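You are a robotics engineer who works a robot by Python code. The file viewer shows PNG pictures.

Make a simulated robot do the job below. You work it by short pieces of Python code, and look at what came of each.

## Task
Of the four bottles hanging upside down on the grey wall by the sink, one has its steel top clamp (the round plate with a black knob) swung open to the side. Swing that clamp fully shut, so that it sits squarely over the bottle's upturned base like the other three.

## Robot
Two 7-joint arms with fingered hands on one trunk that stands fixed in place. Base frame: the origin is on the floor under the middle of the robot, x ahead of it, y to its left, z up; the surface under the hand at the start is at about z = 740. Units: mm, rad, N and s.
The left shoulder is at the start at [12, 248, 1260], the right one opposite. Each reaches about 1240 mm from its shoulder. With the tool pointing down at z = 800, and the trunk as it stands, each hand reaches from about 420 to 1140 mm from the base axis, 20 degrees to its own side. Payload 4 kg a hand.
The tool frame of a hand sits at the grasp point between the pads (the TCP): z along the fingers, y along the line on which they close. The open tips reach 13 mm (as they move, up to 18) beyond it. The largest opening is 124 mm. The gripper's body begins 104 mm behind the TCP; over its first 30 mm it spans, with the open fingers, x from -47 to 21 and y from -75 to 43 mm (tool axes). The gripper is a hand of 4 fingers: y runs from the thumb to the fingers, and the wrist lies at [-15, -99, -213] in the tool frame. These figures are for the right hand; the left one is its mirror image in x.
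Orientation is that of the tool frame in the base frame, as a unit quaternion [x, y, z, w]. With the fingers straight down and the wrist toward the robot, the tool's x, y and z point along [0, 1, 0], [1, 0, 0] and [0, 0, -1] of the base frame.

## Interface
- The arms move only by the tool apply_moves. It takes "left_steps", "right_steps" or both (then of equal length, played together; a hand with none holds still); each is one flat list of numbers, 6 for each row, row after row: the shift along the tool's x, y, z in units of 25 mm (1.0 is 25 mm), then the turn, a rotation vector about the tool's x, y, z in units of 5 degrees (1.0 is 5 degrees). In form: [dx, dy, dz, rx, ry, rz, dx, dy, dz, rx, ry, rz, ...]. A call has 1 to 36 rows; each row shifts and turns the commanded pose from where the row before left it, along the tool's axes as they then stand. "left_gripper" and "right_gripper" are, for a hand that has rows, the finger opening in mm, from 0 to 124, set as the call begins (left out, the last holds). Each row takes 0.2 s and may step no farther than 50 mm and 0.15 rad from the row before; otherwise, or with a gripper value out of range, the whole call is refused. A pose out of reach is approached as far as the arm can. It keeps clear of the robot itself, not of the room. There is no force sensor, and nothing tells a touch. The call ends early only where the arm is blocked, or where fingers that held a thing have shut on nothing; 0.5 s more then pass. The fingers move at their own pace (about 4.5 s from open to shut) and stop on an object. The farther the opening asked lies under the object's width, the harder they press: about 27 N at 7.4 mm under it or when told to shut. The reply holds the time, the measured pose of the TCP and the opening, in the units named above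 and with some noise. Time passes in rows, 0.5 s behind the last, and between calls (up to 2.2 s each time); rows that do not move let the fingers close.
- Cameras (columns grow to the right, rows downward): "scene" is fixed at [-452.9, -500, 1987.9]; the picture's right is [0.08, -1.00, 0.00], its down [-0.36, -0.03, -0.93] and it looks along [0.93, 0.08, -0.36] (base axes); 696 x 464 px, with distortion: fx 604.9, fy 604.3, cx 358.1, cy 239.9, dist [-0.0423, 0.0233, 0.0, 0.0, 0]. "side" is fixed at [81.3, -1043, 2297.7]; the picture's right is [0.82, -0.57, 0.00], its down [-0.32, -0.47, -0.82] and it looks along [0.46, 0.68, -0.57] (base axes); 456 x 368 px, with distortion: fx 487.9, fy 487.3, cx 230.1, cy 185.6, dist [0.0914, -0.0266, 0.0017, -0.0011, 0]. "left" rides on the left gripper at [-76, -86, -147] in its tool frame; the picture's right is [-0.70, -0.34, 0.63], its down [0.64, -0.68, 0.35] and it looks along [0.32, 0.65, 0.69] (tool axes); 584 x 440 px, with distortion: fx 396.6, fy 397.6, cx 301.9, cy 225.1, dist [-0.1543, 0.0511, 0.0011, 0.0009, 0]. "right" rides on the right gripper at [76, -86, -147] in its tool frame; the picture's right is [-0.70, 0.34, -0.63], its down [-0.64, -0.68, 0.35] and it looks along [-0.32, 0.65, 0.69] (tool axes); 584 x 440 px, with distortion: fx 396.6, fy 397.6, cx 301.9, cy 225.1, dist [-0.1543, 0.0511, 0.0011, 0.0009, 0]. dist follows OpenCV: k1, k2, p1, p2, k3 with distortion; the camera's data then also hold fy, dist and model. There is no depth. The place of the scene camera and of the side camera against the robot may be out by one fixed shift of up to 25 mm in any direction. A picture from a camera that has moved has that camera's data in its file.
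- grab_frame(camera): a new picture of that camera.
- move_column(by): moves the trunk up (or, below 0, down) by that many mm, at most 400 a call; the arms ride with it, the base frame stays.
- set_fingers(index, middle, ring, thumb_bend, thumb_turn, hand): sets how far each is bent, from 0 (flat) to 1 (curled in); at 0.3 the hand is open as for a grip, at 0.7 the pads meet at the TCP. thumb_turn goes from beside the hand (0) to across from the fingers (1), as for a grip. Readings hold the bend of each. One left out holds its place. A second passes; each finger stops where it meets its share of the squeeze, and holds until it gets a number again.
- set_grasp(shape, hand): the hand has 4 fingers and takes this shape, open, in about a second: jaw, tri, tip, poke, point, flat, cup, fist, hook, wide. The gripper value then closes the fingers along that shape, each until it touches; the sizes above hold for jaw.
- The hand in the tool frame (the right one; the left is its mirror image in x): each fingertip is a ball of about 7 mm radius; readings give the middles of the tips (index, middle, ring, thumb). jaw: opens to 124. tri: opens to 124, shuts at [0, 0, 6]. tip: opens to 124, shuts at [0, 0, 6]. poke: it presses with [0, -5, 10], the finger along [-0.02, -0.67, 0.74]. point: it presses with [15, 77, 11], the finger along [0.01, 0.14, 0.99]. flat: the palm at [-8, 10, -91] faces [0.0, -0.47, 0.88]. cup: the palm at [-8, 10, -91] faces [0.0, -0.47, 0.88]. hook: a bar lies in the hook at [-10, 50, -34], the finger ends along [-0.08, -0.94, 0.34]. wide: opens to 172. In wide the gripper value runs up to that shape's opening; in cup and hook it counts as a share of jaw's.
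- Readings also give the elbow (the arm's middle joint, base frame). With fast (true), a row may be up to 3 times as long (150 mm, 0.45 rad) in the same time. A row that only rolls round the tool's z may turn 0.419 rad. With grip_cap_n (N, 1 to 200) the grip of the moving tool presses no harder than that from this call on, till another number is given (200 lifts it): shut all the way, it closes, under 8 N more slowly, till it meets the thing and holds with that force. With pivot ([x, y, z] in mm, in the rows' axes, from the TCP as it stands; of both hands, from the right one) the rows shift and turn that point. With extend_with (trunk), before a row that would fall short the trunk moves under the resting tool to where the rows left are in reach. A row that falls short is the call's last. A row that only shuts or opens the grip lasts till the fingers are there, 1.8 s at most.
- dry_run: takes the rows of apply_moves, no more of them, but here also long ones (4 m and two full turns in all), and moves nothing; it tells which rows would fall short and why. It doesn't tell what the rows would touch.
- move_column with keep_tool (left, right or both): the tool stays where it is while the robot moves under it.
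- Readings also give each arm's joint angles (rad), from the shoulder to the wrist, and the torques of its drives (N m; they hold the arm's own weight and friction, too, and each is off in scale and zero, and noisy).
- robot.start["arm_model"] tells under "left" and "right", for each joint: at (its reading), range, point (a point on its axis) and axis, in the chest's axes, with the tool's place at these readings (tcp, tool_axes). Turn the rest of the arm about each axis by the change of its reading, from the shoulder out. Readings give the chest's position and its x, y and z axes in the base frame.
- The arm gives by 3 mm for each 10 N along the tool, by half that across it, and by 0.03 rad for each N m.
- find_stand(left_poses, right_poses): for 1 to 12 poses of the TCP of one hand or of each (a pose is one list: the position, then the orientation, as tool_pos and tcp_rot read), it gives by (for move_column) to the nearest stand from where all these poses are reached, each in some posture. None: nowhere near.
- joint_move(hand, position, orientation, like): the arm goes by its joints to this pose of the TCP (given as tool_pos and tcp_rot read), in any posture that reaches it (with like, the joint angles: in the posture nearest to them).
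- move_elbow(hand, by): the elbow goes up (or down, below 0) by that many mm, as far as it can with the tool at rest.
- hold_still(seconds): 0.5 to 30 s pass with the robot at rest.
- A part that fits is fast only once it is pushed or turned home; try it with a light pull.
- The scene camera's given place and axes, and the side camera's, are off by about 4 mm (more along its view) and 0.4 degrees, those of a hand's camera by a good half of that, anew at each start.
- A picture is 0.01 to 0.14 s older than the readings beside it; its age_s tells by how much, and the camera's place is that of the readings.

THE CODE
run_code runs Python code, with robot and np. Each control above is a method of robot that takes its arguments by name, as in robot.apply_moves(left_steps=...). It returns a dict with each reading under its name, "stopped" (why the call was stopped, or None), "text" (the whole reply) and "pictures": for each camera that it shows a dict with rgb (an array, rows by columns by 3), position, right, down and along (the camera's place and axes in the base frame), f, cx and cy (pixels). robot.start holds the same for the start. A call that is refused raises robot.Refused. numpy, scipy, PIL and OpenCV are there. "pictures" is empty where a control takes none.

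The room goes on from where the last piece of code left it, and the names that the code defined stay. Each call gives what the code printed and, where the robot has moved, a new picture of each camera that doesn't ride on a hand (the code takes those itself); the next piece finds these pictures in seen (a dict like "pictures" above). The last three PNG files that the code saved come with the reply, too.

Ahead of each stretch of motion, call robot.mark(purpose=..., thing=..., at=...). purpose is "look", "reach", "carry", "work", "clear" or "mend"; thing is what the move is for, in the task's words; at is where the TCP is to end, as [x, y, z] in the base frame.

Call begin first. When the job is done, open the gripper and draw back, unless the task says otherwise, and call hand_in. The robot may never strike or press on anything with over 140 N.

Request:
begin()

```text
The code runs in /workdir/runs/start0.
time_s: 0.0
left_tool_pos: [438.4, -23.0, 1780.5]
left_tcp_rot: [0.708, 0.707, 0.0, 0.0]
left_finger_gap: 123.6
left_shape: jaw
left_bend: [0.3, 0.3, 0.3, 0.3, 0.98]
left_fingertips: [[-8.4, 68.0, 5.0], [9.5, 68.8, 5.3], [25.9, 70.2, 0.0], [0.7, -69.3, 1.4]]
left_joint angles: [2.59, 0.3, -1.328, 1.292, -1.307, 1.988, -2.049]
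left_joint torques: [25.19, 0.5, 9.1, -7.57, -0.66, -0.5, 0.29]
left_elbow: [276.3, 369.1, 1694.5]
right_tool_pos: [184.6, -768.1, 1495.5]
right_tcp_rot: [0.707, 0.707, 0.0, 0.0]
right_finger_gap: 123.8
right_shape: jaw
right_bend: [0.3, 0.3, 0.3, 0.3, 0.98]
right_fingertips: [[7.9, 68.9, 5.6], [-8.7, 68.0, 4.9], [-25.5, 69.2, -0.3], [-0.1, -69.0, 0.2]]
right_joint angles: [1.29, 2.157, -0.489, 1.744, 2.066, -1.696, -0.117]
right_joint torques: [-10.8, 11.04, 11.09, -4.04, 0.11, 0.74, 0.01]
right_elbow: [-239.3, -689.0, 1369.6]
trunk travel left (down, up): [-416.0, 62.0]
chest position: [-26.9, -4.5, 1258.2]
chest axes: [[0.9999, 0.0, -0.0112], [0.0, 1.0, 0.0039], [0.0112, -0.0039, 0.9999]]
at 0 s; pictures: scene, side
```

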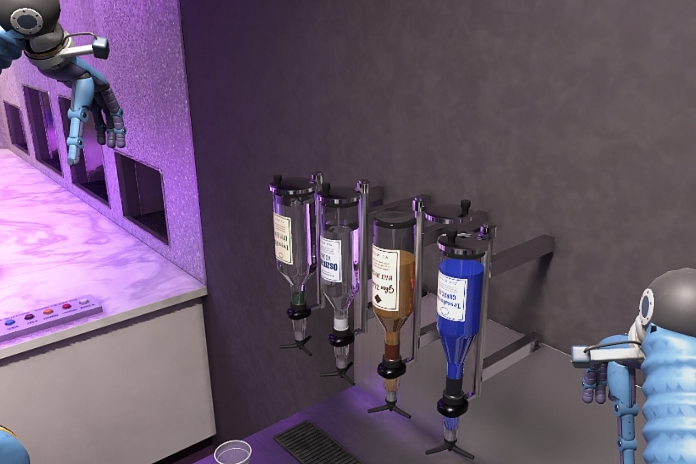

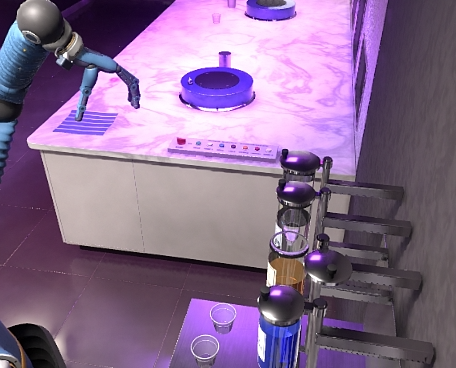

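```python
from PIL import Image
import cv2
print(robot.start.keys())
P={}
for c in ['scene','side','left','right']:
    r=robot.grab_frame(camera=c)
    P[c]=r['pictures'][c]
    print(c,{k:v for k,v in P[c].items() if k!='rgb'})
def crop(p,box,s,name):
    im=Image.fromarray(p['rgb']).crop(box)
    im=im.resize((im.width*s,im.height*s),Image.BICUBIC); im.save(name)
crop(P['scene'],(340,160,520,280),6,'a.png')
crop(P['side'],(240,200,380,340),7,'b.png')
Image.fromarray(np.hstack([P['left']['rgb'],P['right']['rgb']])).save('c.png')
print(robot.start['arm_model'])
```

```text
dict_keys(['stopped', 'text', 'time_s', 'left_tool_pos', 'left_tcp_rot', 'left_finger_gap', 'left_shape', 'left_bend', 'left_fingertips', 'left_joint angles', 'left_joint torques', 'left_elbow', 'right_tool_pos', 'right_tcp_rot', 'right_finger_gap', 'right_shape', 'right_bend', 'right_fingertips', 'right_joint angles', 'right_joint torques', 'right_elbow', 'trunk travel left (down, up)', 'chest position', 'chest axes', 'pictures', 'arm_model'])
scene {'position': array([-452.9, -500. , 1987.9]), 'right': array([ 0.0837, -0.9965,  0.    ]), 'down': array([-0.3564, -0.0299, -0.9338]), 'along': array([ 0.9306,  0.0781, -0.3577]), 'f': 604.9, 'cx': 358.1, 'cy': 239.9, 'fy': 604.3, 'dist': array([-0.0423,  0.0233,  0.    ,  0.    ,  0.    ]), 'model': 'radial', 'age_s': 0.034}
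side {'position': array([   81.3, -1043. ,  2297.7]), 'right': array([ 0.8247, -0.5655,  0.    ]), 'down': array([-0.323 , -0.471 , -0.8209]), 'along': array([ 0.4642,  0.677 , -0.5711]), 'f': 487.9, 'cx': 230.1, 'cy': 185.6, 'fy': 487.3, 'dist': array([ 0.0914, -0.0266,  0.0017, -0.0011,  0.    ]), 'model': 'radial', 'age_s': 0.05}
left {'position': array([ 351.7,  -99.7, 1928.1]), 'right': array([-0.3363, -0.6958, -0.6347]), 'down': array([-0.6806,  0.6453, -0.3468]), 'along': array([ 0.6508,  0.3154, -0.6906]), 'f': 396.6, 'cx': 301.9, 'cy': 225.1, 'fy': 397.6, 'dist': array([-0.1543,  0.0511,  0.0011,  0.0009,  0.    ]), 'model': 'radial', 'age_s': 0.025}
right {'position': array([  99.5, -693.9, 1642.3]), 'right': array([ 0.3357, -0.6972,  0.6335]), 'down': array([-0.6826, -0.6434, -0.3464]), 'along': array([ 0.6491, -0.3162, -0.6919]), 'f': 396.6, 'cx': 301.9, 'cy': 225.1, 'fy': 397.6, 'dist': array([-0.1543,  0.0511,  0.0011,  0.0009,  0.    ]), 'model': 'radial', 'age_s': 0.042}
{'left': {'at': [2.59042, 0.30089, -1.32872, 1.29207, -1.30795, 1.98741, -2.04884], 'range': [[-1.15192, 2.96706], [-0.40143, 2.56563], [-2.56563, 2.56563], [0.03491, 2.51327], [-2.86234, 2.86234], [-2.00713, 2.00713], [-3.00197, 3.00197]], 'point': [[39.1, 167.7, 1.4], [39.1, 253.0, 1.0], [117.0, 299.7, 127.8], [296.9, 374.9, 437.4], [328.1, 270.7, 551.8], [356.1, 7.1, 742.3], [389.7, 6.8, 698.7]], 'axis': [[0.0, -1.0, 0.0039], [-0.8523, 0.0021, 0.523], [-0.4995, -0.2996, -0.8128], [0.8646, -0.2308, -0.4463], [-0.0856, 0.8076, -0.5835], [0.7027, 0.4641, 0.5393], [-0.6113, 0.0059, 0.7914]], 'slides': [False, False, False, False, False, False, False], 'tcp': [457.7, -9.5, 530.4], 'tool_axes': [[0.0, 1.0, -0.0075], [0.9999, 0.0001, 0.0119], [0.0119, -0.0075, -0.9999]]}, 'right': {'at': [1.28893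, 2.15758, -0.48922, 1.74323, 2.06717, -1.69698, -0.11641], 'range': [[-1.15192, 2.96706], [-0.40143, 2.56563], [-2.56563, 2.56563], [0.03491, 2.51327], [-2.86234, 2.86234], [-2.00713, 2.00713], [-3.00197, 3.00197]], 'point': [[39.1, -157.8, 2.6], [39.1, -243.1, 3.0], [-43.9, -372.9, 27.5], [-214.9, -685.2, 111.6], [-122.2, -733.8, 229.8], [107.3, -769.9, 459.1], [140.9, -770.3, 415.6]], 'axis': [[0.0, -1.0, 0.0039], [-0.2775, -0.0038, -0.9607], [-0.532, -0.8321, 0.1569], [-0.5757, 0.4914, 0.6535], [0.703, -0.1107, 0.7025], [-0.0929, -0.9936, -0.0636], [0.611, -0.0065, -0.7916]], 'slides': [False, False, False, False, False, False, False], 'tcp': [208.8, -756.6, 247.0], 'tool_axes': [[0.0009, 1.0, -0.0075], [0.9999, -0.0008, 0.0116], [0.0116, -0.0075, -0.9999]]}}
at 0 s; pictures: a.png, b.png, c.png
```

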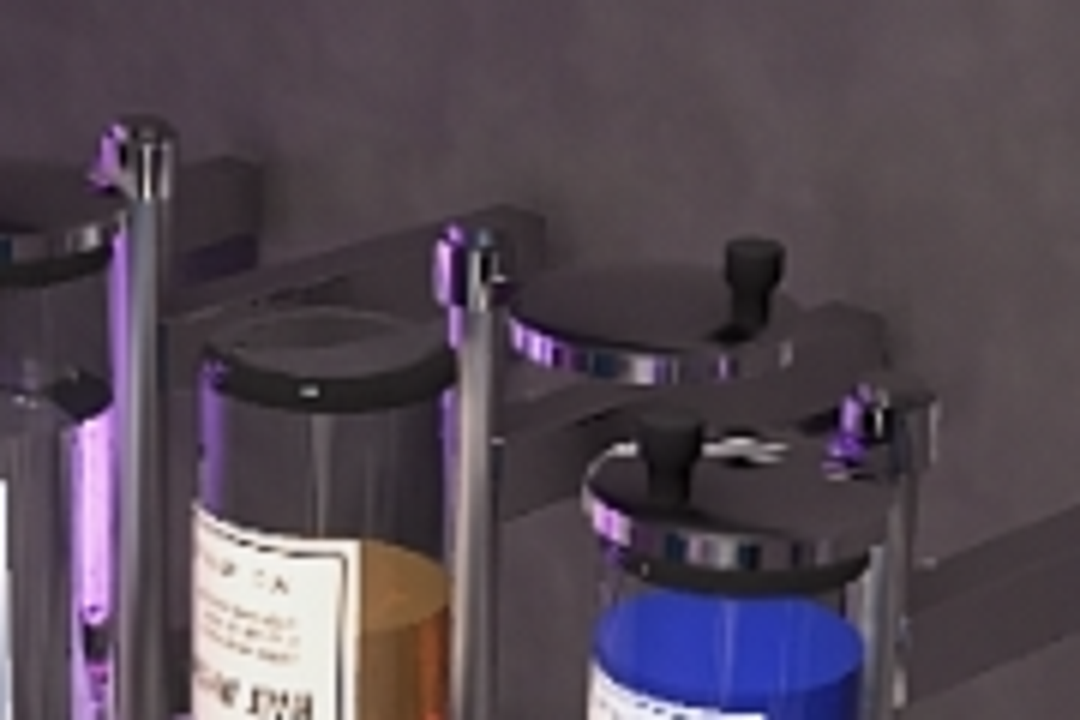

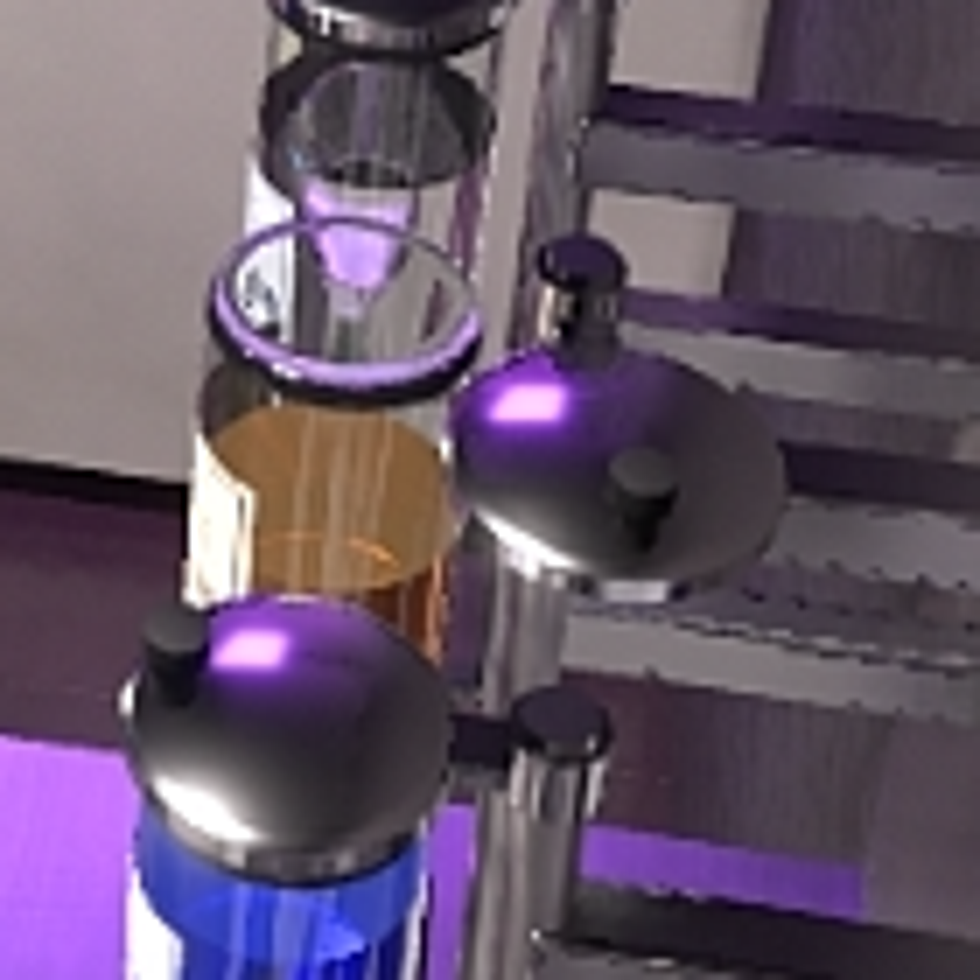

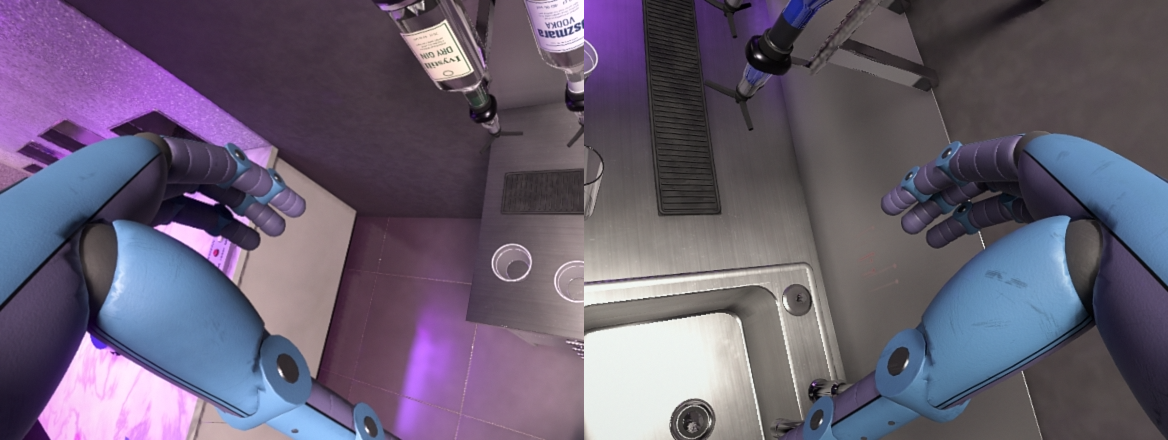

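```python
def ray(p,uv):
    K=np.array([[p['f'],0,p['cx']],[0,p['fy'],p['cy']],[0,0,1]])
    x=cv2.undistortPoints(np.array([[uv]],float),K,np.array(p['dist'],float))[0,0]
    d=x[0]*p['right']+x[1]*p['down']+p['along']
    return np.array(p['position'],float),d/np.linalg.norm(d)
def proj(p,X):
    X=np.atleast_2d(X).astype(float)
    R=np.array([p['right'],p['down'],p['along']])
    Y=(X-p['position'])@R.T
    K=np.array([[p['f'],0,p['cx']],[0,p['fy'],p['cy']],[0,0,1]])
    return cv2.projectPoints(Y,np.zeros(3),np.zeros(3),K,np.array(p['dist'],float))[0][:,0]
def tri(rays):
    A=np.zeros((3,3));b=np.zeros(3)
    for o,d in rays:
        M=np.eye(3)-np.outer(d,d);A+=M;b+=M@o
    X=np.linalg.solve(A,b)
    return X,[np.linalg.norm(np.cross(X-o,d)) for o,d in rays]
def un(o,s,XY): return (o[0]+(XY[0]+.5)/s-.5,o[1]+(XY[1]+.5)/s-.5)
pts={'k3':((755,248),(642,472)),'p3':((470,232),(581,262)),'k4':((670,422),(175,630)),'p4':((875,390),(561,717)),'b3':((330,345),(347,298)),'pl3':((650,308),(617,465)),'pl4':((738,485),(292,725))}
for k,(a,b) in pts.items():
    print(k,*[np.round(v,1) for v in tri([ray(P['scene'],un((340,160),6,a)),ray(P['side'],un((240,200),7,b))])])
# average several frames to cut the noise
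def avg(c,n=6):
    ps=[robot.grab_frame(camera=c)['pictures'][c] for _ in range(n)]
    p=dict(ps[-1]);p['rgb']=np.mean([q['rgb'] for q in ps],0).round().astype(np.uint8);return p
S0=avg('scene');D0=avg('side')
crop(S0,(255,160,395,250),8,'a.png')
crop(D0,(260,135,360,235),10,'b.png')
crop(S0,(0,0,696,464),2,'c.png')
```

```text
k3 [ 605.  -607.2 1661.7] [1.8 1.8]
p3 [ 665.  -523.1 1645.5] [2.6 2.6]
k4 [ 476.1 -574.8 1651.4] [2. 2.]
p4 [ 548.9 -639.7 1636. ] [3.2 3.2]
b3 [ 615.6 -479.6 1623.4] [1.8 1.8]
pl3 [ 626.2 -579.7 1633.3] [3.8 3.8]
pl4 [ 497.8 -597.  1624.9] [2.9 2.9]
at 0 s; pictures: a.png, b.png, c.png
```

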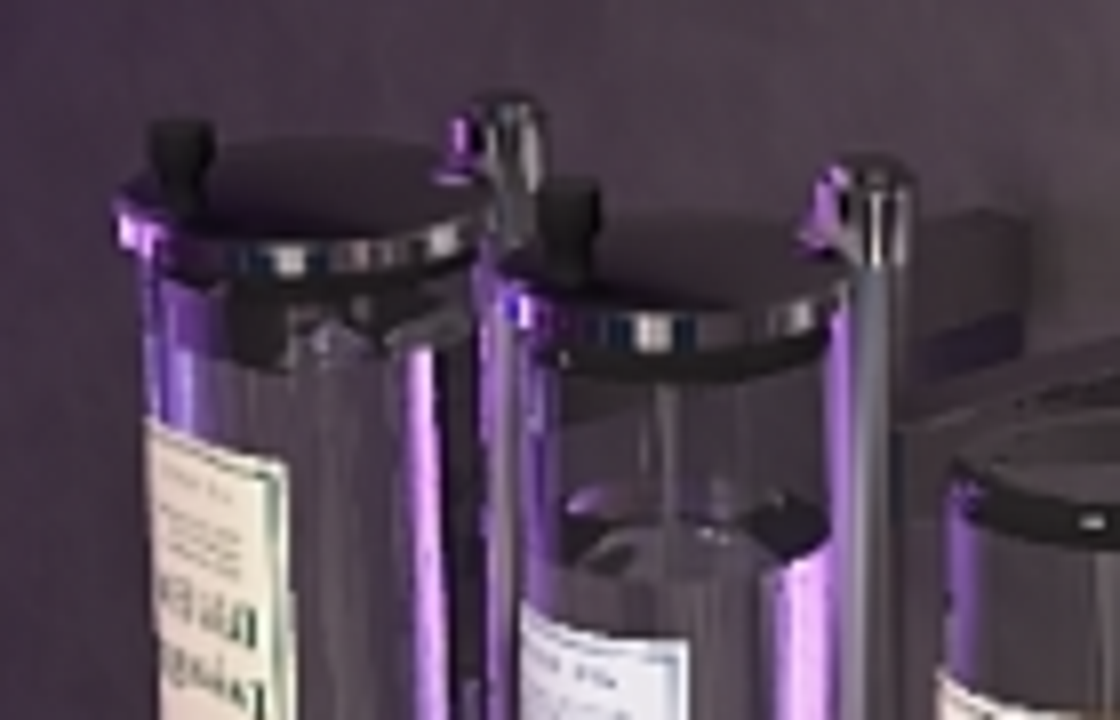

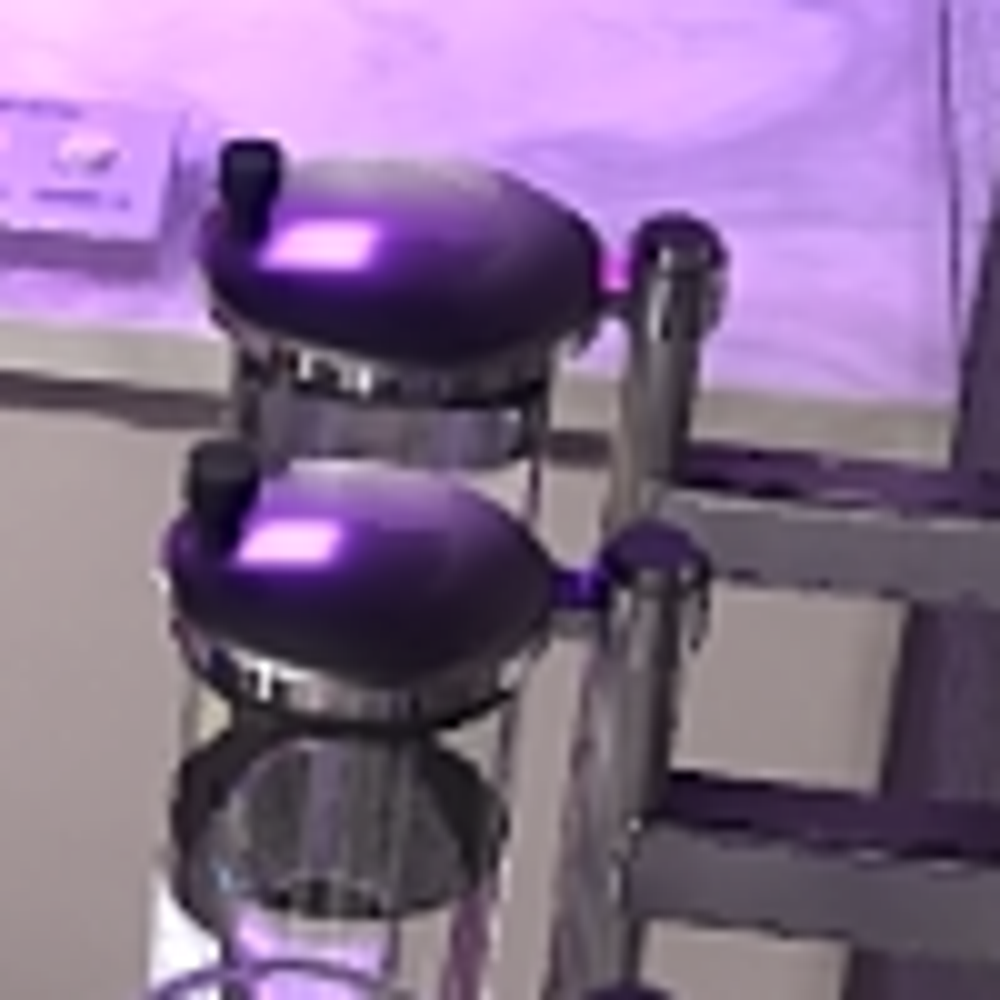

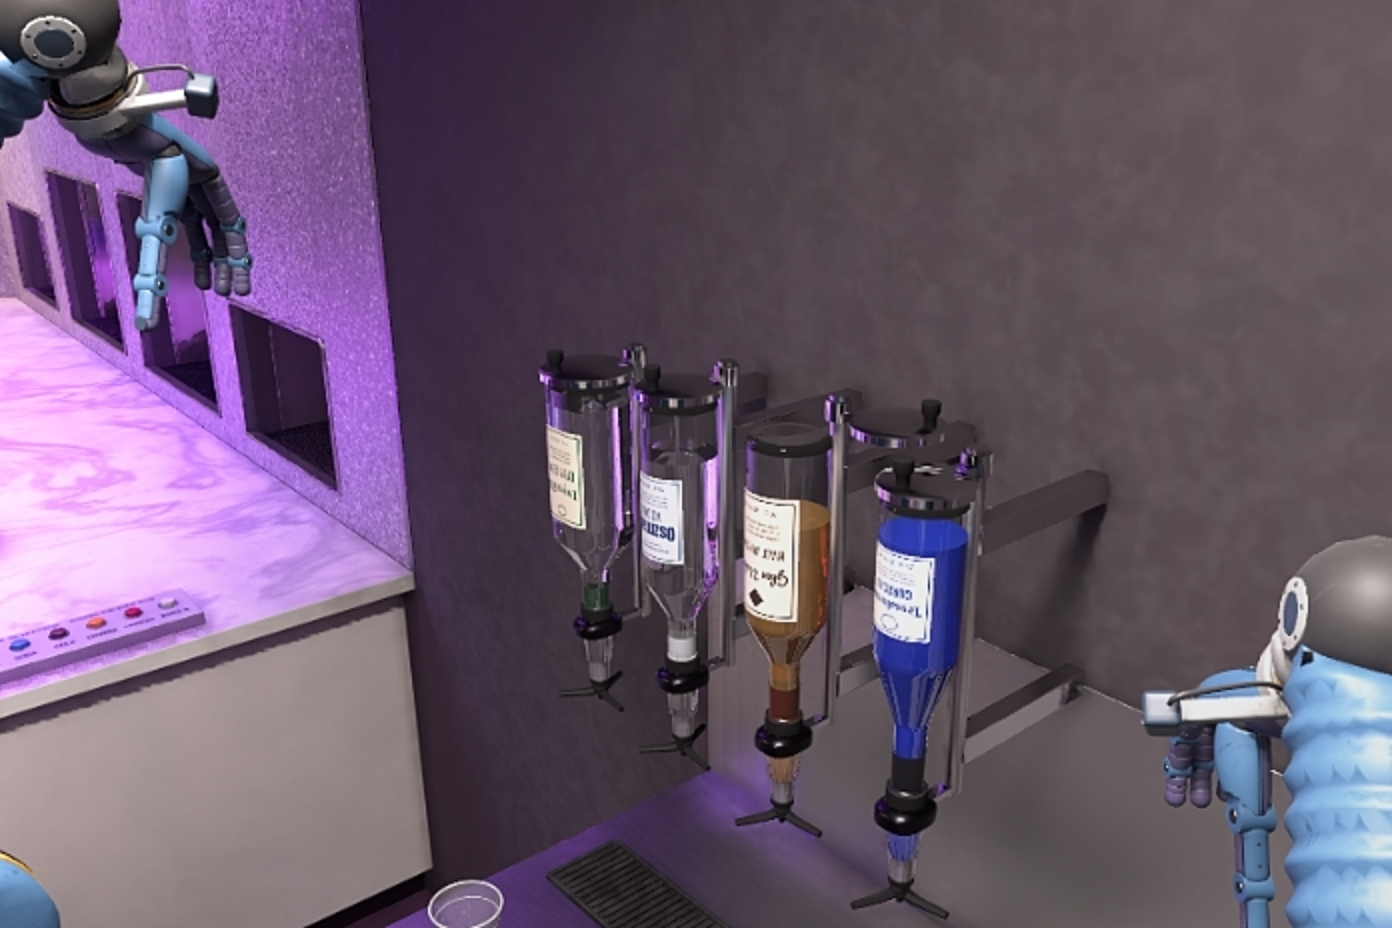

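```python
pts2={'k1':((181,127),(250,158)),'p1':((498,100),(679,243)),'k2':((569,187),(222,464)),'p2':((866,170),(656,553))}
for k,(a,b) in pts2.items():
    print(k,*[np.round(v,1) for v in tri([ray(S0,un((255,160),8,a)),ray(D0,un((260,135),10,b))])])
print('wall4',tri([ray(S0,(549.5,237)),ray(D0,(431,345))]))
from scipy.spatial.transform import Rotation as Rot
from PIL import ImageDraw
st=robot.start
def tips(r,h): return np.array(r[h+'_tool_pos'])+Rot.from_quat(r[h+'_tcp_rot']).apply(r[h+'_fingertips'])
def over(p,box,s,name,X,rad=None,col='red'):
    im=Image.fromarray(p['rgb']).crop(box);im=im.resize((im.width*s,im.height*s),Image.BICUBIC)
    d=ImageDraw.Draw(im)
    X=np.atleast_2d(X)
    for x,uv in zip(X,proj(p,X)):
        u=(uv[0]+.5-box[0])*s-.5;v=(uv[1]+.5-box[1])*s-.5
        r=2 if rad is None else rad*p['f']/((x-p['position'])@p['along'])*s
        d.ellipse([u-r,v-r,u+r,v+r],outline=col)
    im.save(name)
over(S0,(50,100,140,180),10,'a.png',tips(st,'left'),7)
over(D0,(60,60,160,140),10,'b.png',tips(st,'left'),7)
over(S0,(570,350,660,430),10,'c.png',tips(st,'right'),7)
```

```text
k1 [ 822.2 -214.3 1643.9] [0.5 0.5]
p1 [ 902.7 -291.3 1630.8] [2.3 2.3]
k2 [ 709.8 -337.9 1660.3] [1.1 1.1]
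p2 [ 782.9 -407.  1646.2] [1.2 1.2]
wall4 (array([ 687.04161028, -782.59334382, 1568.68461752]), [np.float64(0.9183395022342742), np.float64(0.9183395022343691)])
at 0 s; pictures: a.png, b.png, c.png
```

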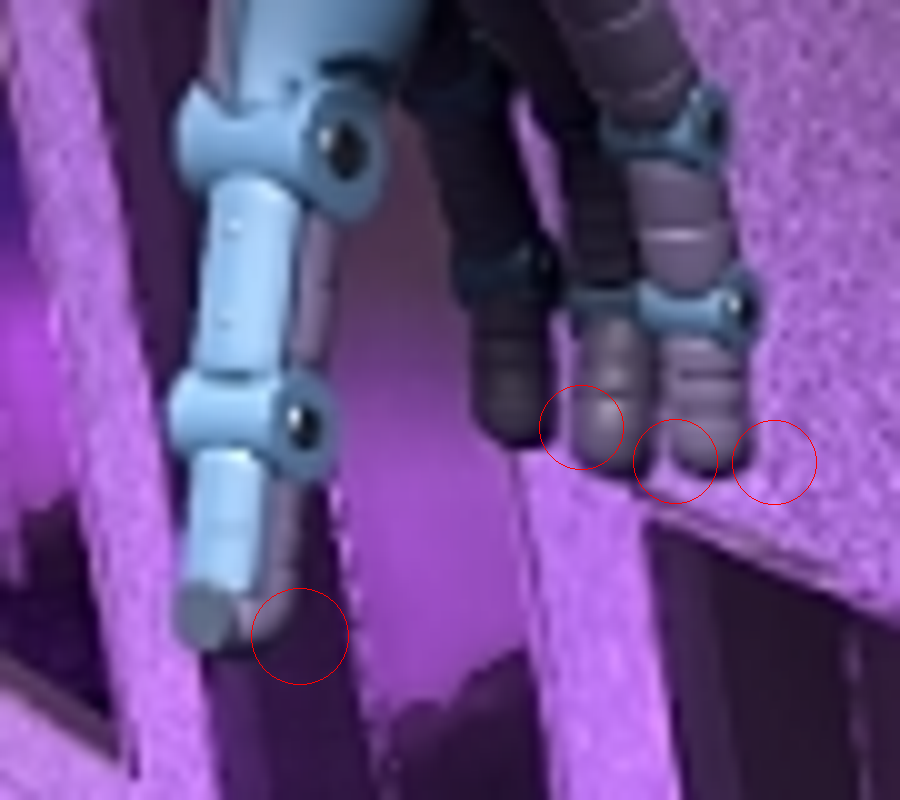

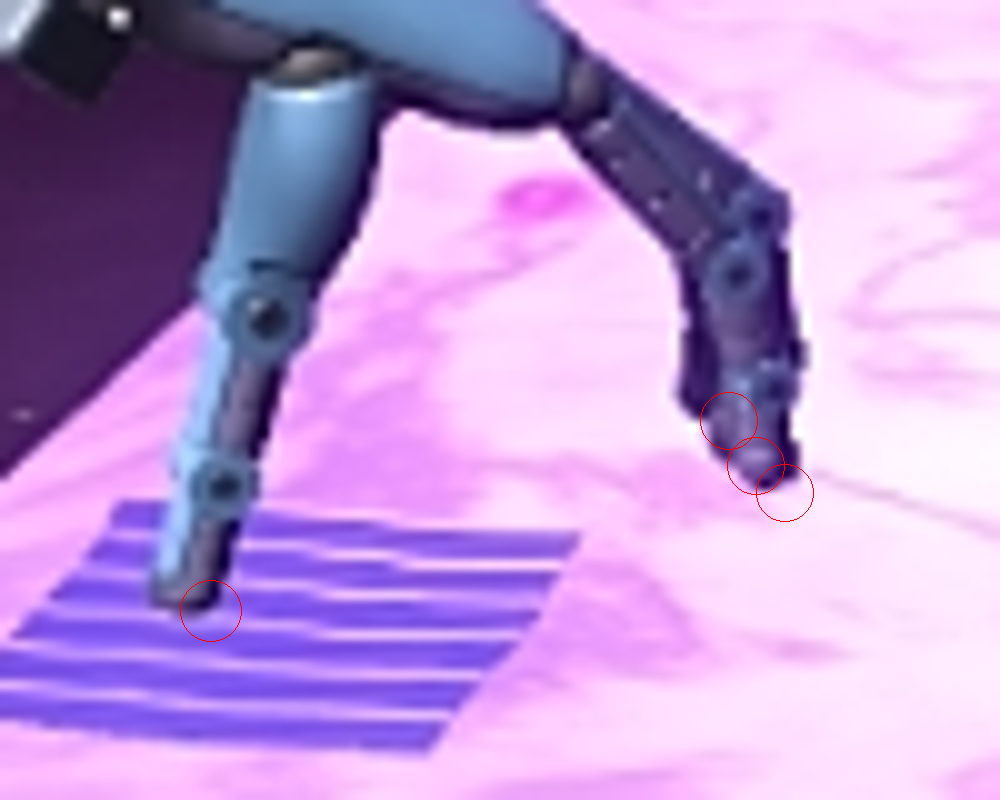

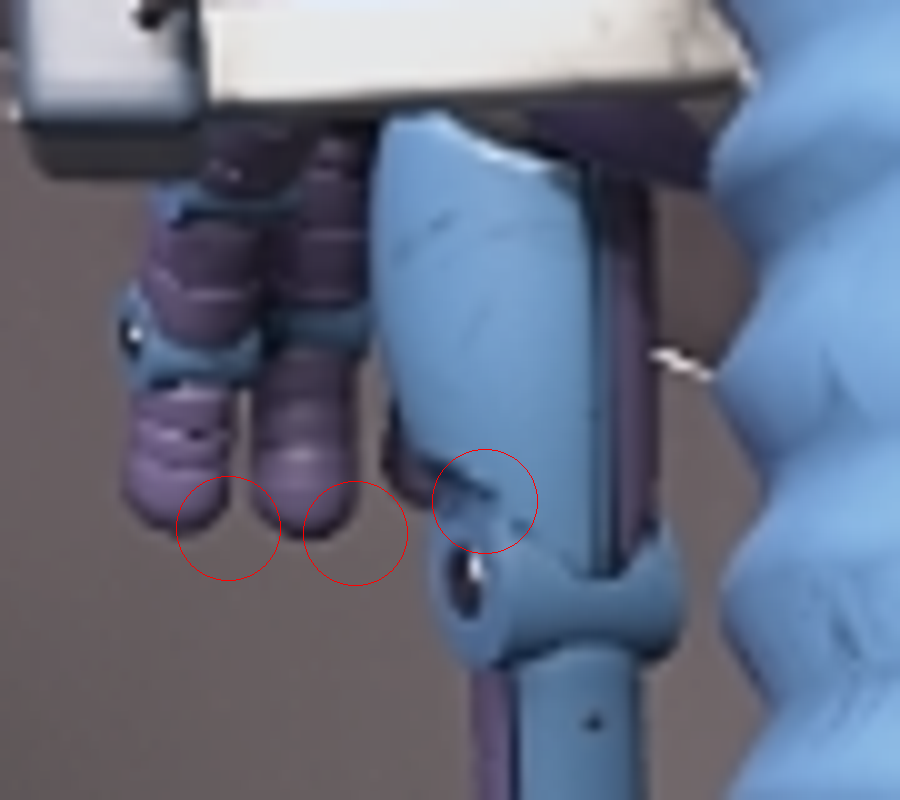

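```python
TL=tips(st,'left')
obsS=[(710,435),(613,435),(513,403),(245,607)]; obsD=[(772,460),(742,435),(708,392),(193,580)]
offs=[]
for t,a,b in zip(TL,obsS,obsD):
    X,e=tri([ray(S0,un((50,100),10,a)),ray(D0,un((60,60),10,b))]);offs.append(t-X);print(np.round(t-X,1),np.round(e,1))
off=np.mean(offs,0)
K3=np.array([605,-607.2,1661.7])+off;P3=np.array([665,-523.1,1645.5])+off
print(K3,P3)
def Rh(psi):
    c,s=np.cos(np.radians(psi)),np.sin(np.radians(psi))
    return Rot.from_matrix(np.array([[-s,c,0],[c,s,0],[0,0,-1]]).T)
def rows(p0,R0,poses):
    out=[]
    for p,R in poses:
        out+=list(R0.inv().apply(p-p0)/25)+list(np.degrees((R0.inv()*R).as_rotvec())/5)
        p0,R0=p,R
    return [float(v) for v in out]
cp=np.array(st['right_tool_pos']);cR=Rh(0)
hov=K3+[0,0,60]
def bez(Ps,t):
    Ps=[np.array(p,float) for p in Ps]
    while len(Ps)>1: Ps=[a*(1-t)+b*t for a,b in zip(Ps,Ps[1:])]
    return Ps[0]
N=22
ts=[(1-np.cos(np.pi*i/N))/2*0.6+0.4*i/N for i in range(1,N+1)]
app=[(bez([cp,[240,-760,1670],[400,-700,1770],hov],t),Rh(54.5*t)) for t in ts]
for p,R in app: print(np.round(p))
print(robot.dry_run(right_steps=rows(cp,cR,app))['text'])
g=K3+[0,0,-3]
arc=[(np.r_[P3[:2]+103*np.array([np.cos(np.radians(a)),np.sin(np.radians(a))]),g[2]],Rh(a-180)) for a in np.linspace(234.5,132,13)]
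r=robot.dry_run(right_steps=rows(cp,cR,app+arc));print(r)
```

```text
[ -2.6 -11.8  -3.7] [0.3 0.3]
[ -2.  -11.1  -3.7] [0.3 0.3]
[ -0.  -11.2  -3.7] [0.4 0.4]
[ 0.3 -7.6 -4.5] [0.2 0.2]
[ 603.92504755 -617.62499217 1657.82282102] [ 663.92504755 -533.52499217 1641.62282102]
[ 188. -768. 1507.]
[ 193. -767. 1520.]
[ 200. -765. 1537.]
[ 209. -763. 1555.]
[ 220. -760. 1575.]
[ 234. -756. 1596.]
[ 250. -751. 1617.]
[ 268. -745. 1638.]
[ 289. -738. 1658.]
[ 313. -730. 1676.]
[ 339. -721. 1692.]
[ 366. -711. 1705.]
[ 394. -700. 1716.]
[ 423. -689. 1724.]
[ 452. -678. 1729.]
[ 480. -667. 1731.]
[ 507. -656. 1732.]
[ 532. -646. 1730.]
[ 555. -637. 1728.]
[ 575. -629. 1724.]
[ 591. -623. 1721.]
[ 604. -618. 1718.]
every row is in reach
right fingertips at the last pose, as now bent (base frame): [[637.0, -556.0, 1714.0], [651.0, -566.0, 1714.0], [666.0, -575.0, 1719.0], [564.0, -673.0, 1719.0]]
{'stopped': None, 'text': 'every row is in reach\nright fingertips at the last pose, as now bent (base frame): [[647.0, -502.0, 1651.0], [634.0, -513.0, 1651.0], [622.0, -525.0, 1656.0], [548.0, -405.0, 1655.0]]', 'every row is in reach': '', 'right fingertips at the last pose, as now bent (base frame)': [[647.0, -502.0, 1651.0], [634.0, -513.0, 1651.0], [622.0, -525.0, 1656.0], [548.0, -405.0, 1655.0]], 'pictures': {}}
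at 0 s; pictures: scene, side
```

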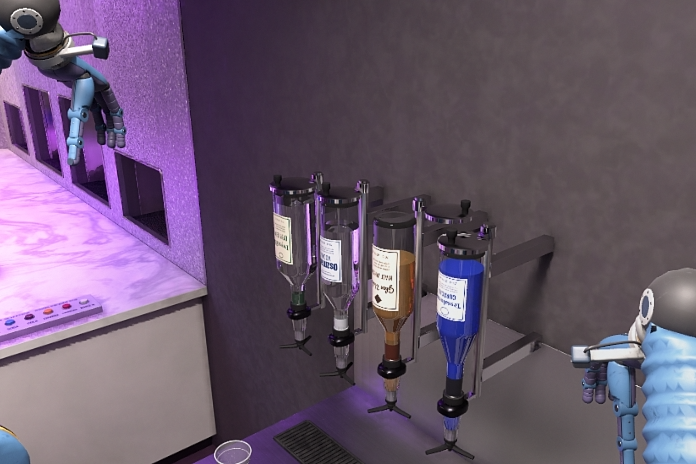

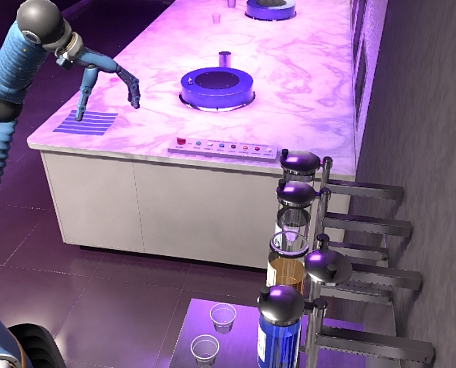

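```python
M=st['arm_model']['right'];C0=np.array(st['chest position']);CA=np.array(st['chest axes']).T
def fk(q):
    R=np.eye(3);t=np.zeros(3);J=[]
    for i in range(7):
        p=np.array(M['point'][i]);a=np.array(M['axis'][i]);a/=np.linalg.norm(a)
        J.append((C0+CA@(R@p+t),CA@R@a))
        Ri=Rot.from_rotvec(a*(q[i]-M['at'][i])).as_matrix()
        t=R@(p-Ri@p)+t;R=R@Ri
    return C0+CA@(R@np.array(M['tcp'])+t),Rot.from_matrix(CA@R@np.array(M['tool_axes']).T),J
def ik(q,p,R):
    q=np.array(q,float)
    for _ in range(30):
        x,Rx,J=fk(q)
        e=np.r_[(p-x)/300,(R*Rx.inv()).as_rotvec()]
        Jm=np.array([np.r_[np.cross(a,x-o)/300,a] for o,a in J]).T
        q+=np.linalg.pinv(Jm)@e*0.5
    return q
def segd(a,b,x):
    t=np.clip((x-a)@(b-a)/((b-a)@(b-a)),0,1);return np.linalg.norm(a+t*(b-a)-x)
q=st['right_joint angles'];B4=np.array([497.8,-597,1624.9])+off
for p,R in app+[(g,Rh(54.5))]+arc:
    q=ik(q,p,R);x,Rx,J=fk(q);el,wr=J[3][0],J[5][0]
    print(np.round(q,2),np.round(el),np.round(wr),round(segd(el,wr,B4)),round((wr[1]-wr[0])/1.414+1045),round((el[1]-el[0])/1.414+1045))
```

```text
[ 1.27  2.14 -0.47  1.71  2.07 -1.71 -0.14] [-232. -694. 1373.] [  90. -784. 1720.] 455 427 718
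[ 1.23  2.12 -0.42  1.68  2.08 -1.73 -0.15] [-220. -698. 1381.] [  95. -786. 1734.] 454 422 707
[ 1.18  2.1  -0.35  1.64  2.1  -1.75 -0.17] [-207. -702. 1391.] [ 103. -788. 1750.] 452 415 695
[ 1.1   2.09 -0.28  1.6   2.12 -1.77 -0.19] [-191. -705. 1404.] [ 112. -789. 1768.] 450 407 682
[ 1.02  2.07 -0.19  1.55  2.14 -1.79 -0.22] [-175. -707. 1421.] [ 125. -790. 1788.] 447 398 669
[ 0.91  2.07 -0.1   1.5   2.17 -1.8  -0.25] [-159. -705. 1441.] [ 140. -791. 1809.] 443 387 659
[ 0.8   2.08 -0.01  1.44  2.21 -1.8  -0.29] [-143. -701. 1465.] [ 157. -790. 1830.] 439 375 650
[ 0.69  2.1   0.07  1.38  2.26 -1.8  -0.34] [-125. -695. 1490.] [ 178. -789. 1851.] 433 361 642
[ 0.57  2.13  0.14  1.31  2.32 -1.8  -0.4 ] [-106. -687. 1515.] [ 202. -787. 1871.] 425 345 635
[ 0.47  2.16  0.2   1.25  2.37 -1.8  -0.45] [ -84. -677. 1539.] [ 229. -784. 1889.] 414 329 626
[ 0.36  2.19  0.26  1.18  2.42 -1.8  -0.51] [ -60. -667. 1561.] [ 257. -779. 1905.] 400 312 616
[ 0.26  2.22  0.31  1.12  2.47 -1.8  -0.57] [ -34. -656. 1581.] [ 288. -774. 1918.] 384 294 605
[ 0.17  2.25  0.35  1.05  2.52 -1.81 -0.62] [  -6. -644. 1597.] [ 320. -768. 1929.] 366 276 594
[ 0.08  2.28  0.39  0.99  2.57 -1.82 -0.67] [  23. -633. 1611.] [ 353. -761. 1937.] 346 257 582
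[-0.01  2.31  0.43  0.93  2.61 -1.83 -0.72] [  52. -621. 1622.] [ 386. -753. 1942.] 324 239 569
[-0.09  2.34  0.46  0.87  2.65 -1.84 -0.77] [  81. -609. 1629.] [ 418. -745. 1944.] 302 222 557
[-0.16  2.37  0.49  0.81  2.68 -1.85 -0.82] [ 109. -597. 1634.] [ 449. -737. 1945.] 281 206 546
[-0.22  2.4   0.52  0.75  2.71 -1.87 -0.86] [ 135. -586. 1637.] [ 477. -730. 1943.] 259 191 535
[-0.28  2.42  0.54  0.7   2.73 -1.88 -0.89] [ 159. -575. 1638.] [ 503. -723. 1941.] 240 178 525
[-0.33  2.45  0.56  0.65  2.75 -1.89 -0.93] [ 181. -566. 1637.] [ 525. -717. 1938.] 222 167 517
[-0.38  2.47  0.58  0.61  2.77 -1.9  -0.95] [ 199. -557. 1635.] [ 544. -711. 1934.] 207 157 510
[-0.41  2.48  0.59  0.57  2.78 -1.92 -0.98] [ 214. -549. 1634.] [ 559. -707. 1931.] 195 150 505
[-0.31  2.37  0.55  0.87  2.73 -1.75 -0.94] [ 164. -598. 1614.] [ 559. -707. 1868.] 183 150 506
[-0.31  2.37  0.55  0.87  2.73 -1.75 -0.94] [ 164. -598. 1614.] [ 559. -707. 1868.] 183 150 506
[-0.22  2.35  0.49  0.99  2.68 -1.64 -0.78] [ 131. -606. 1619.] [ 534. -689. 1868.] 198 180 524
[-0.14  2.35  0.44  1.09  2.64 -1.54 -0.63] [ 101. -608. 1626.] [ 513. -668. 1868.] 209 210 543
[-0.07  2.36  0.38  1.18  2.59 -1.46 -0.48] [  75. -605. 1634.] [ 494. -644. 1868.] 219 240 564
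[-0.01  2.39  0.32  1.26  2.55 -1.39 -0.32] [  53. -595. 1646.] [ 480. -618. 1868.] 227 269 587
[ 0.04  2.43  0.26  1.32  2.51 -1.32 -0.16] [  35. -580. 1661.] [ 469. -589. 1868.] 236 296 611
[ 0.08  2.49  0.21  1.38  2.48 -1.27 -0.01] [  21. -558. 1679.] [ 463. -560. 1868.] 245 322 636
[ 0.1   2.55  0.16  1.42  2.46 -1.23  0.14] [  11. -531. 1697.] [ 461. -530. 1868.] 255 344 662
[ 0.1   2.63  0.11  1.45  2.45 -1.2   0.29] [   7. -499. 1716.] [ 464. -500. 1868.] 267 363 687
[ 0.09  2.71  0.07  1.46  2.44 -1.19  0.43] [   9. -464. 1734.] [ 471. -470. 1868.] 280 379 710
[ 0.08  2.78  0.04  1.46  2.45 -1.2   0.57] [  17. -428. 1749.] [ 483. -443. 1868.] 294 390 730
[ 0.05  2.86  0.    1.45  2.45 -1.21  0.7 ] [  30. -392. 1760.] [ 498. -417. 1868.] 308 398 747
[ 0.01  2.93 -0.03  1.43  2.47 -1.25  0.82] [  48. -357. 1768.] [ 518. -393. 1868.] 323 401 758
at 0 s; pictures: none, as the robot has not moved
```

```python
PS0=35.
hov=K3+[0,0,50]
app=[(bez([cp,[240,-760,1680],[400,-700,1775],hov],t),Rh(PS0*t)) for t in ts]
arc=[(np.r_[P3[:2]+103*np.array([np.cos(np.radians(a)),np.sin(np.radians(a))]),g[2]],Rh(a-234.5+PS0)) for a in np.linspace(234.5,132,13)]
d=robot.dry_run(right_steps=rows(cp,cR,app+arc))['text'];print(d)
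assert d.startswith('every row')
robot.mark(purpose='reach',thing='black knob of the open top clamp',at=[float(v) for v in g])
r=robot.set_grasp(shape='tri',hand='right')
r=robot.apply_moves(right_steps=rows(cp,cR,app),right_gripper=56)
print(r['text']);cp,cR=app[-1];rh=r
H1=avg('right');S1=avg('scene');D1=avg('side')
K4=np.array([476.1,-574.8,1651.4])+off;P4=np.array([548.9,-639.7,1636.])+off;B3=np.array([615.6,-479.6,1623.4])+off
K2=np.array([709.8,-337.9,1660.3])+off;P2=np.array([782.9,-407,1646.2])+off
over(H1,(0,0,584,440),2,'a.png',[K3,P3,B3,K2,P2,P4]+list(tips(r,'right')))
over(S1,(400,130,520,250),8,'b.png',tips(r,'right'),7)
over(D1,(270,190,380,300),9,'c.png',tips(r,'right'),7)
```

```text
every row is in reach
right fingertips at the last pose, as now bent (base frame): [[629.0, -517.0, 1651.0], [614.0, -523.0, 1651.0], [598.0, -531.0, 1656.0], [569.0, -392.0, 1655.0]]
time_s: 6.6
left_tool_pos: [439.2, -22.4, 1780.5]
left_tcp_rot: [0.708, 0.707, 0.0, -0.001]
left_finger_gap: 123.6
left_shape: jaw
left_bend: [0.3, 0.3, 0.3, 0.3, 0.98]
left_fingertips: [[-8.4, 68.0, 5.0], [9.5, 68.8, 5.3], [25.9, 70.2, 0.0], [0.7, -69.3, 1.4]]
left_joint angles: [2.594, 0.298, -1.326, 1.293, -1.306, 1.99, -2.046]
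left_joint torques: [25.66, 0.64, 9.51, -7.06, -0.57, -0.41, 0.26]
left_elbow: [274.4, 366.0, 1695.8]
right_tool_pos: [604.8, -617.0, 1705.9]
right_tcp_rot: [0.463, 0.886, 0.0, 0.001]
right_finger_gap: 55.7
right_shape: tri
right_bend: [0.52, 0.52, 0.95, 0.52, 1.0]
right_fingertips: [[8.9, 35.0, 5.2], [-9.0, 35.2, 5.3], [-23.7, -9.1, -66.8], [0.1, -35.7, 5.0]]
right_joint angles: [-0.333, 2.361, 0.785, 0.826, 2.436, -1.721, -0.571]
right_joint torques: [24.57, 29.15, 8.51, -5.01, 0.35, 0.7, 0.05]
right_elbow: [166.4, -595.9, 1616.3]
right joints allow a turn about the tool's z of: [2.094, -0.524]
trunk travel left (down, up): [-416.0, 62.0]
chest position: [-25.3, -4.8, 1258.2]
chest axes: [[0.9999, 0.0001, -0.0136], [-0.0001, 1.0, 0.0032], [0.0136, -0.0032, 0.9999]]
at 7 s; pictures: scene, side, a.png, b.png, c.png
```

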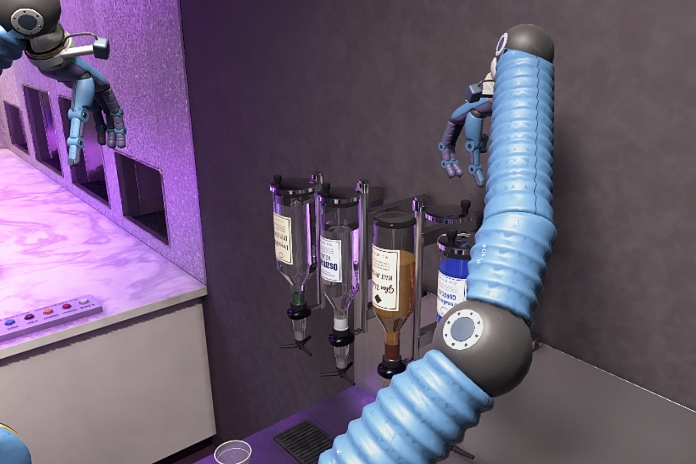

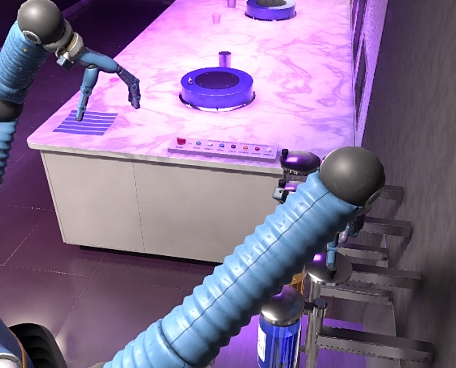

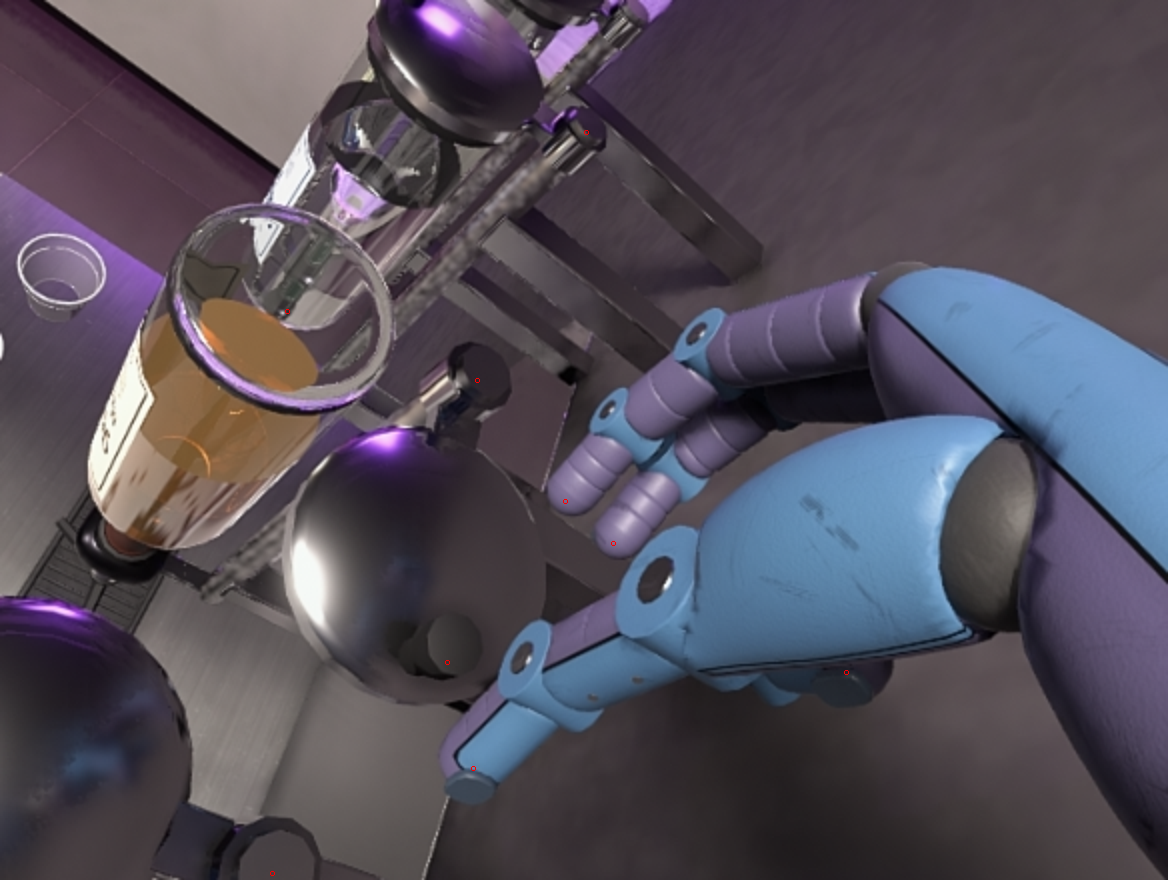

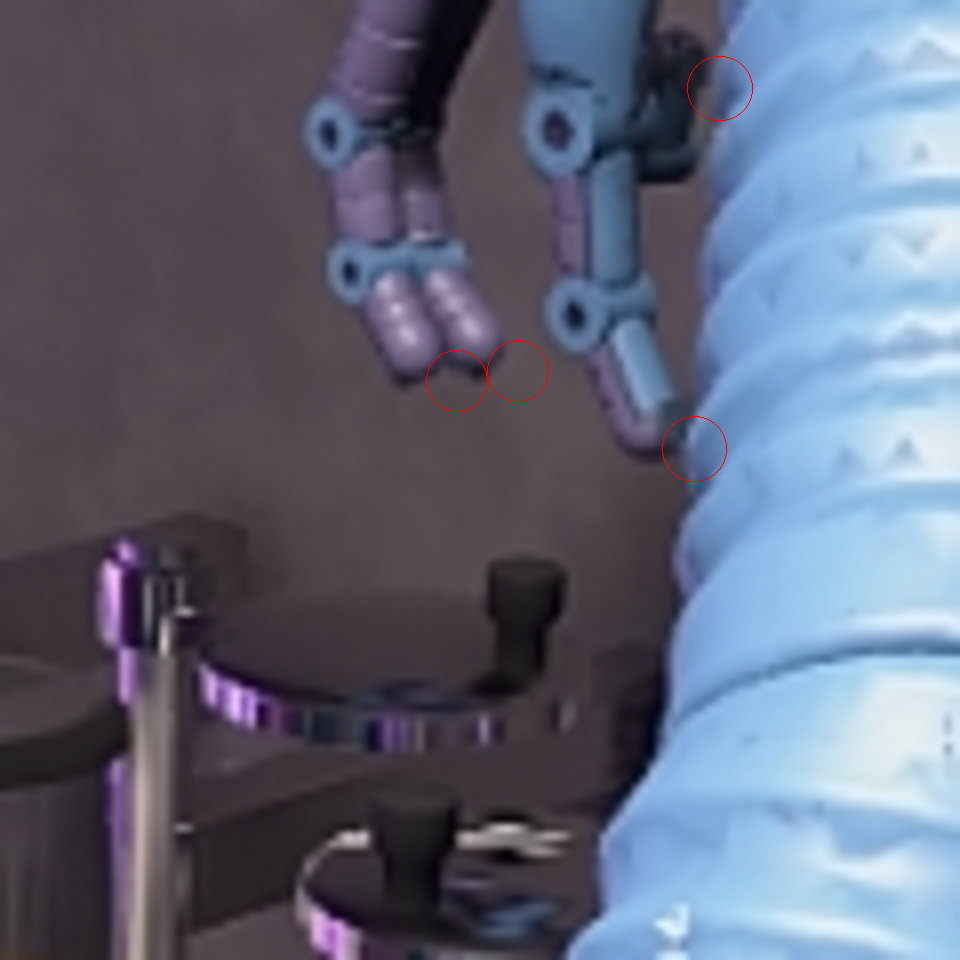

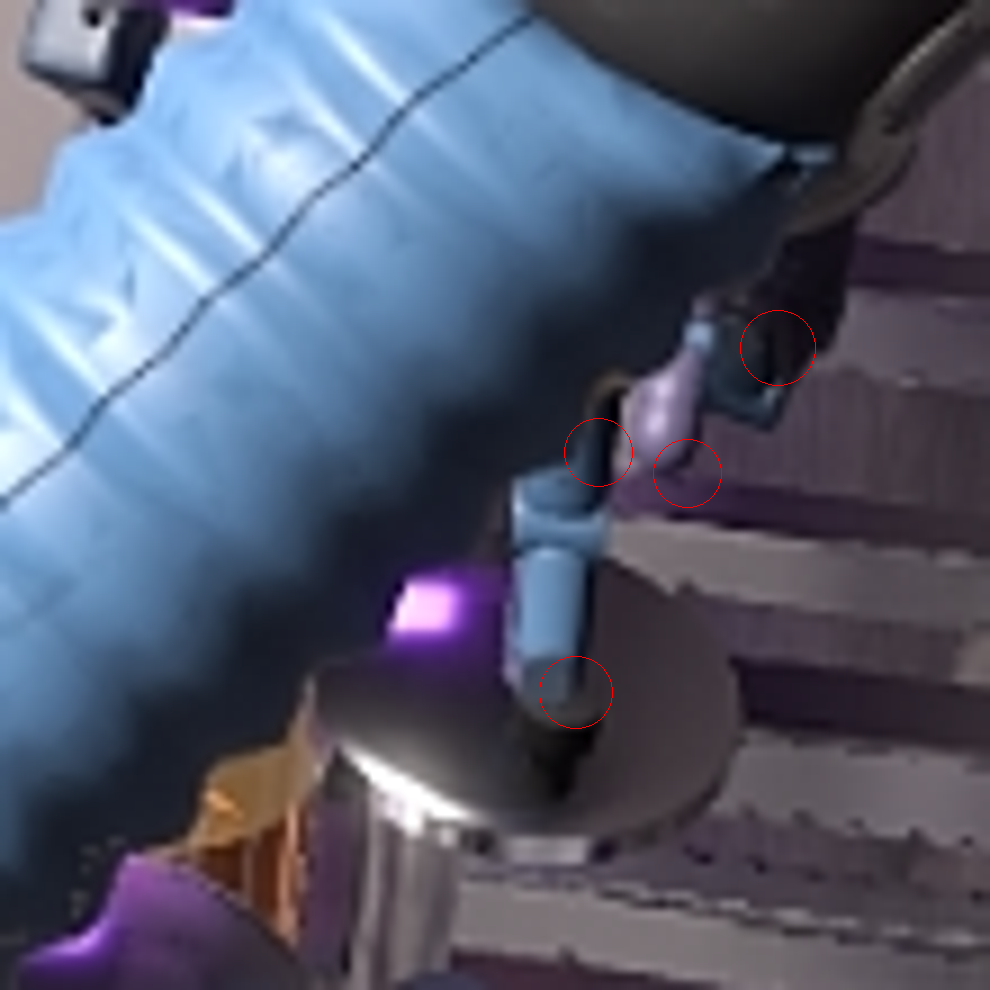

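```python
def gam(p,g=0.6):
    q=dict(p);q['rgb']=(255*(p['rgb']/255.)**g).astype(np.uint8);return q
over(gam(H1),(180,290,290,410),8,'a.png',tips(rh,'right'),7)
over(gam(H1),(200,160,340,290),8,'b.png',tips(rh,'right'),7)
crop(gam(H1,.8),(70,40,320,220),5,'c.png')
print(H1['position'],H1['along'])
```

```text
[ 490.6 -604.1 1854.7] [ 0.7129  0.1104 -0.6925]
at 7 s; pictures: a.png, b.png, c.png
```

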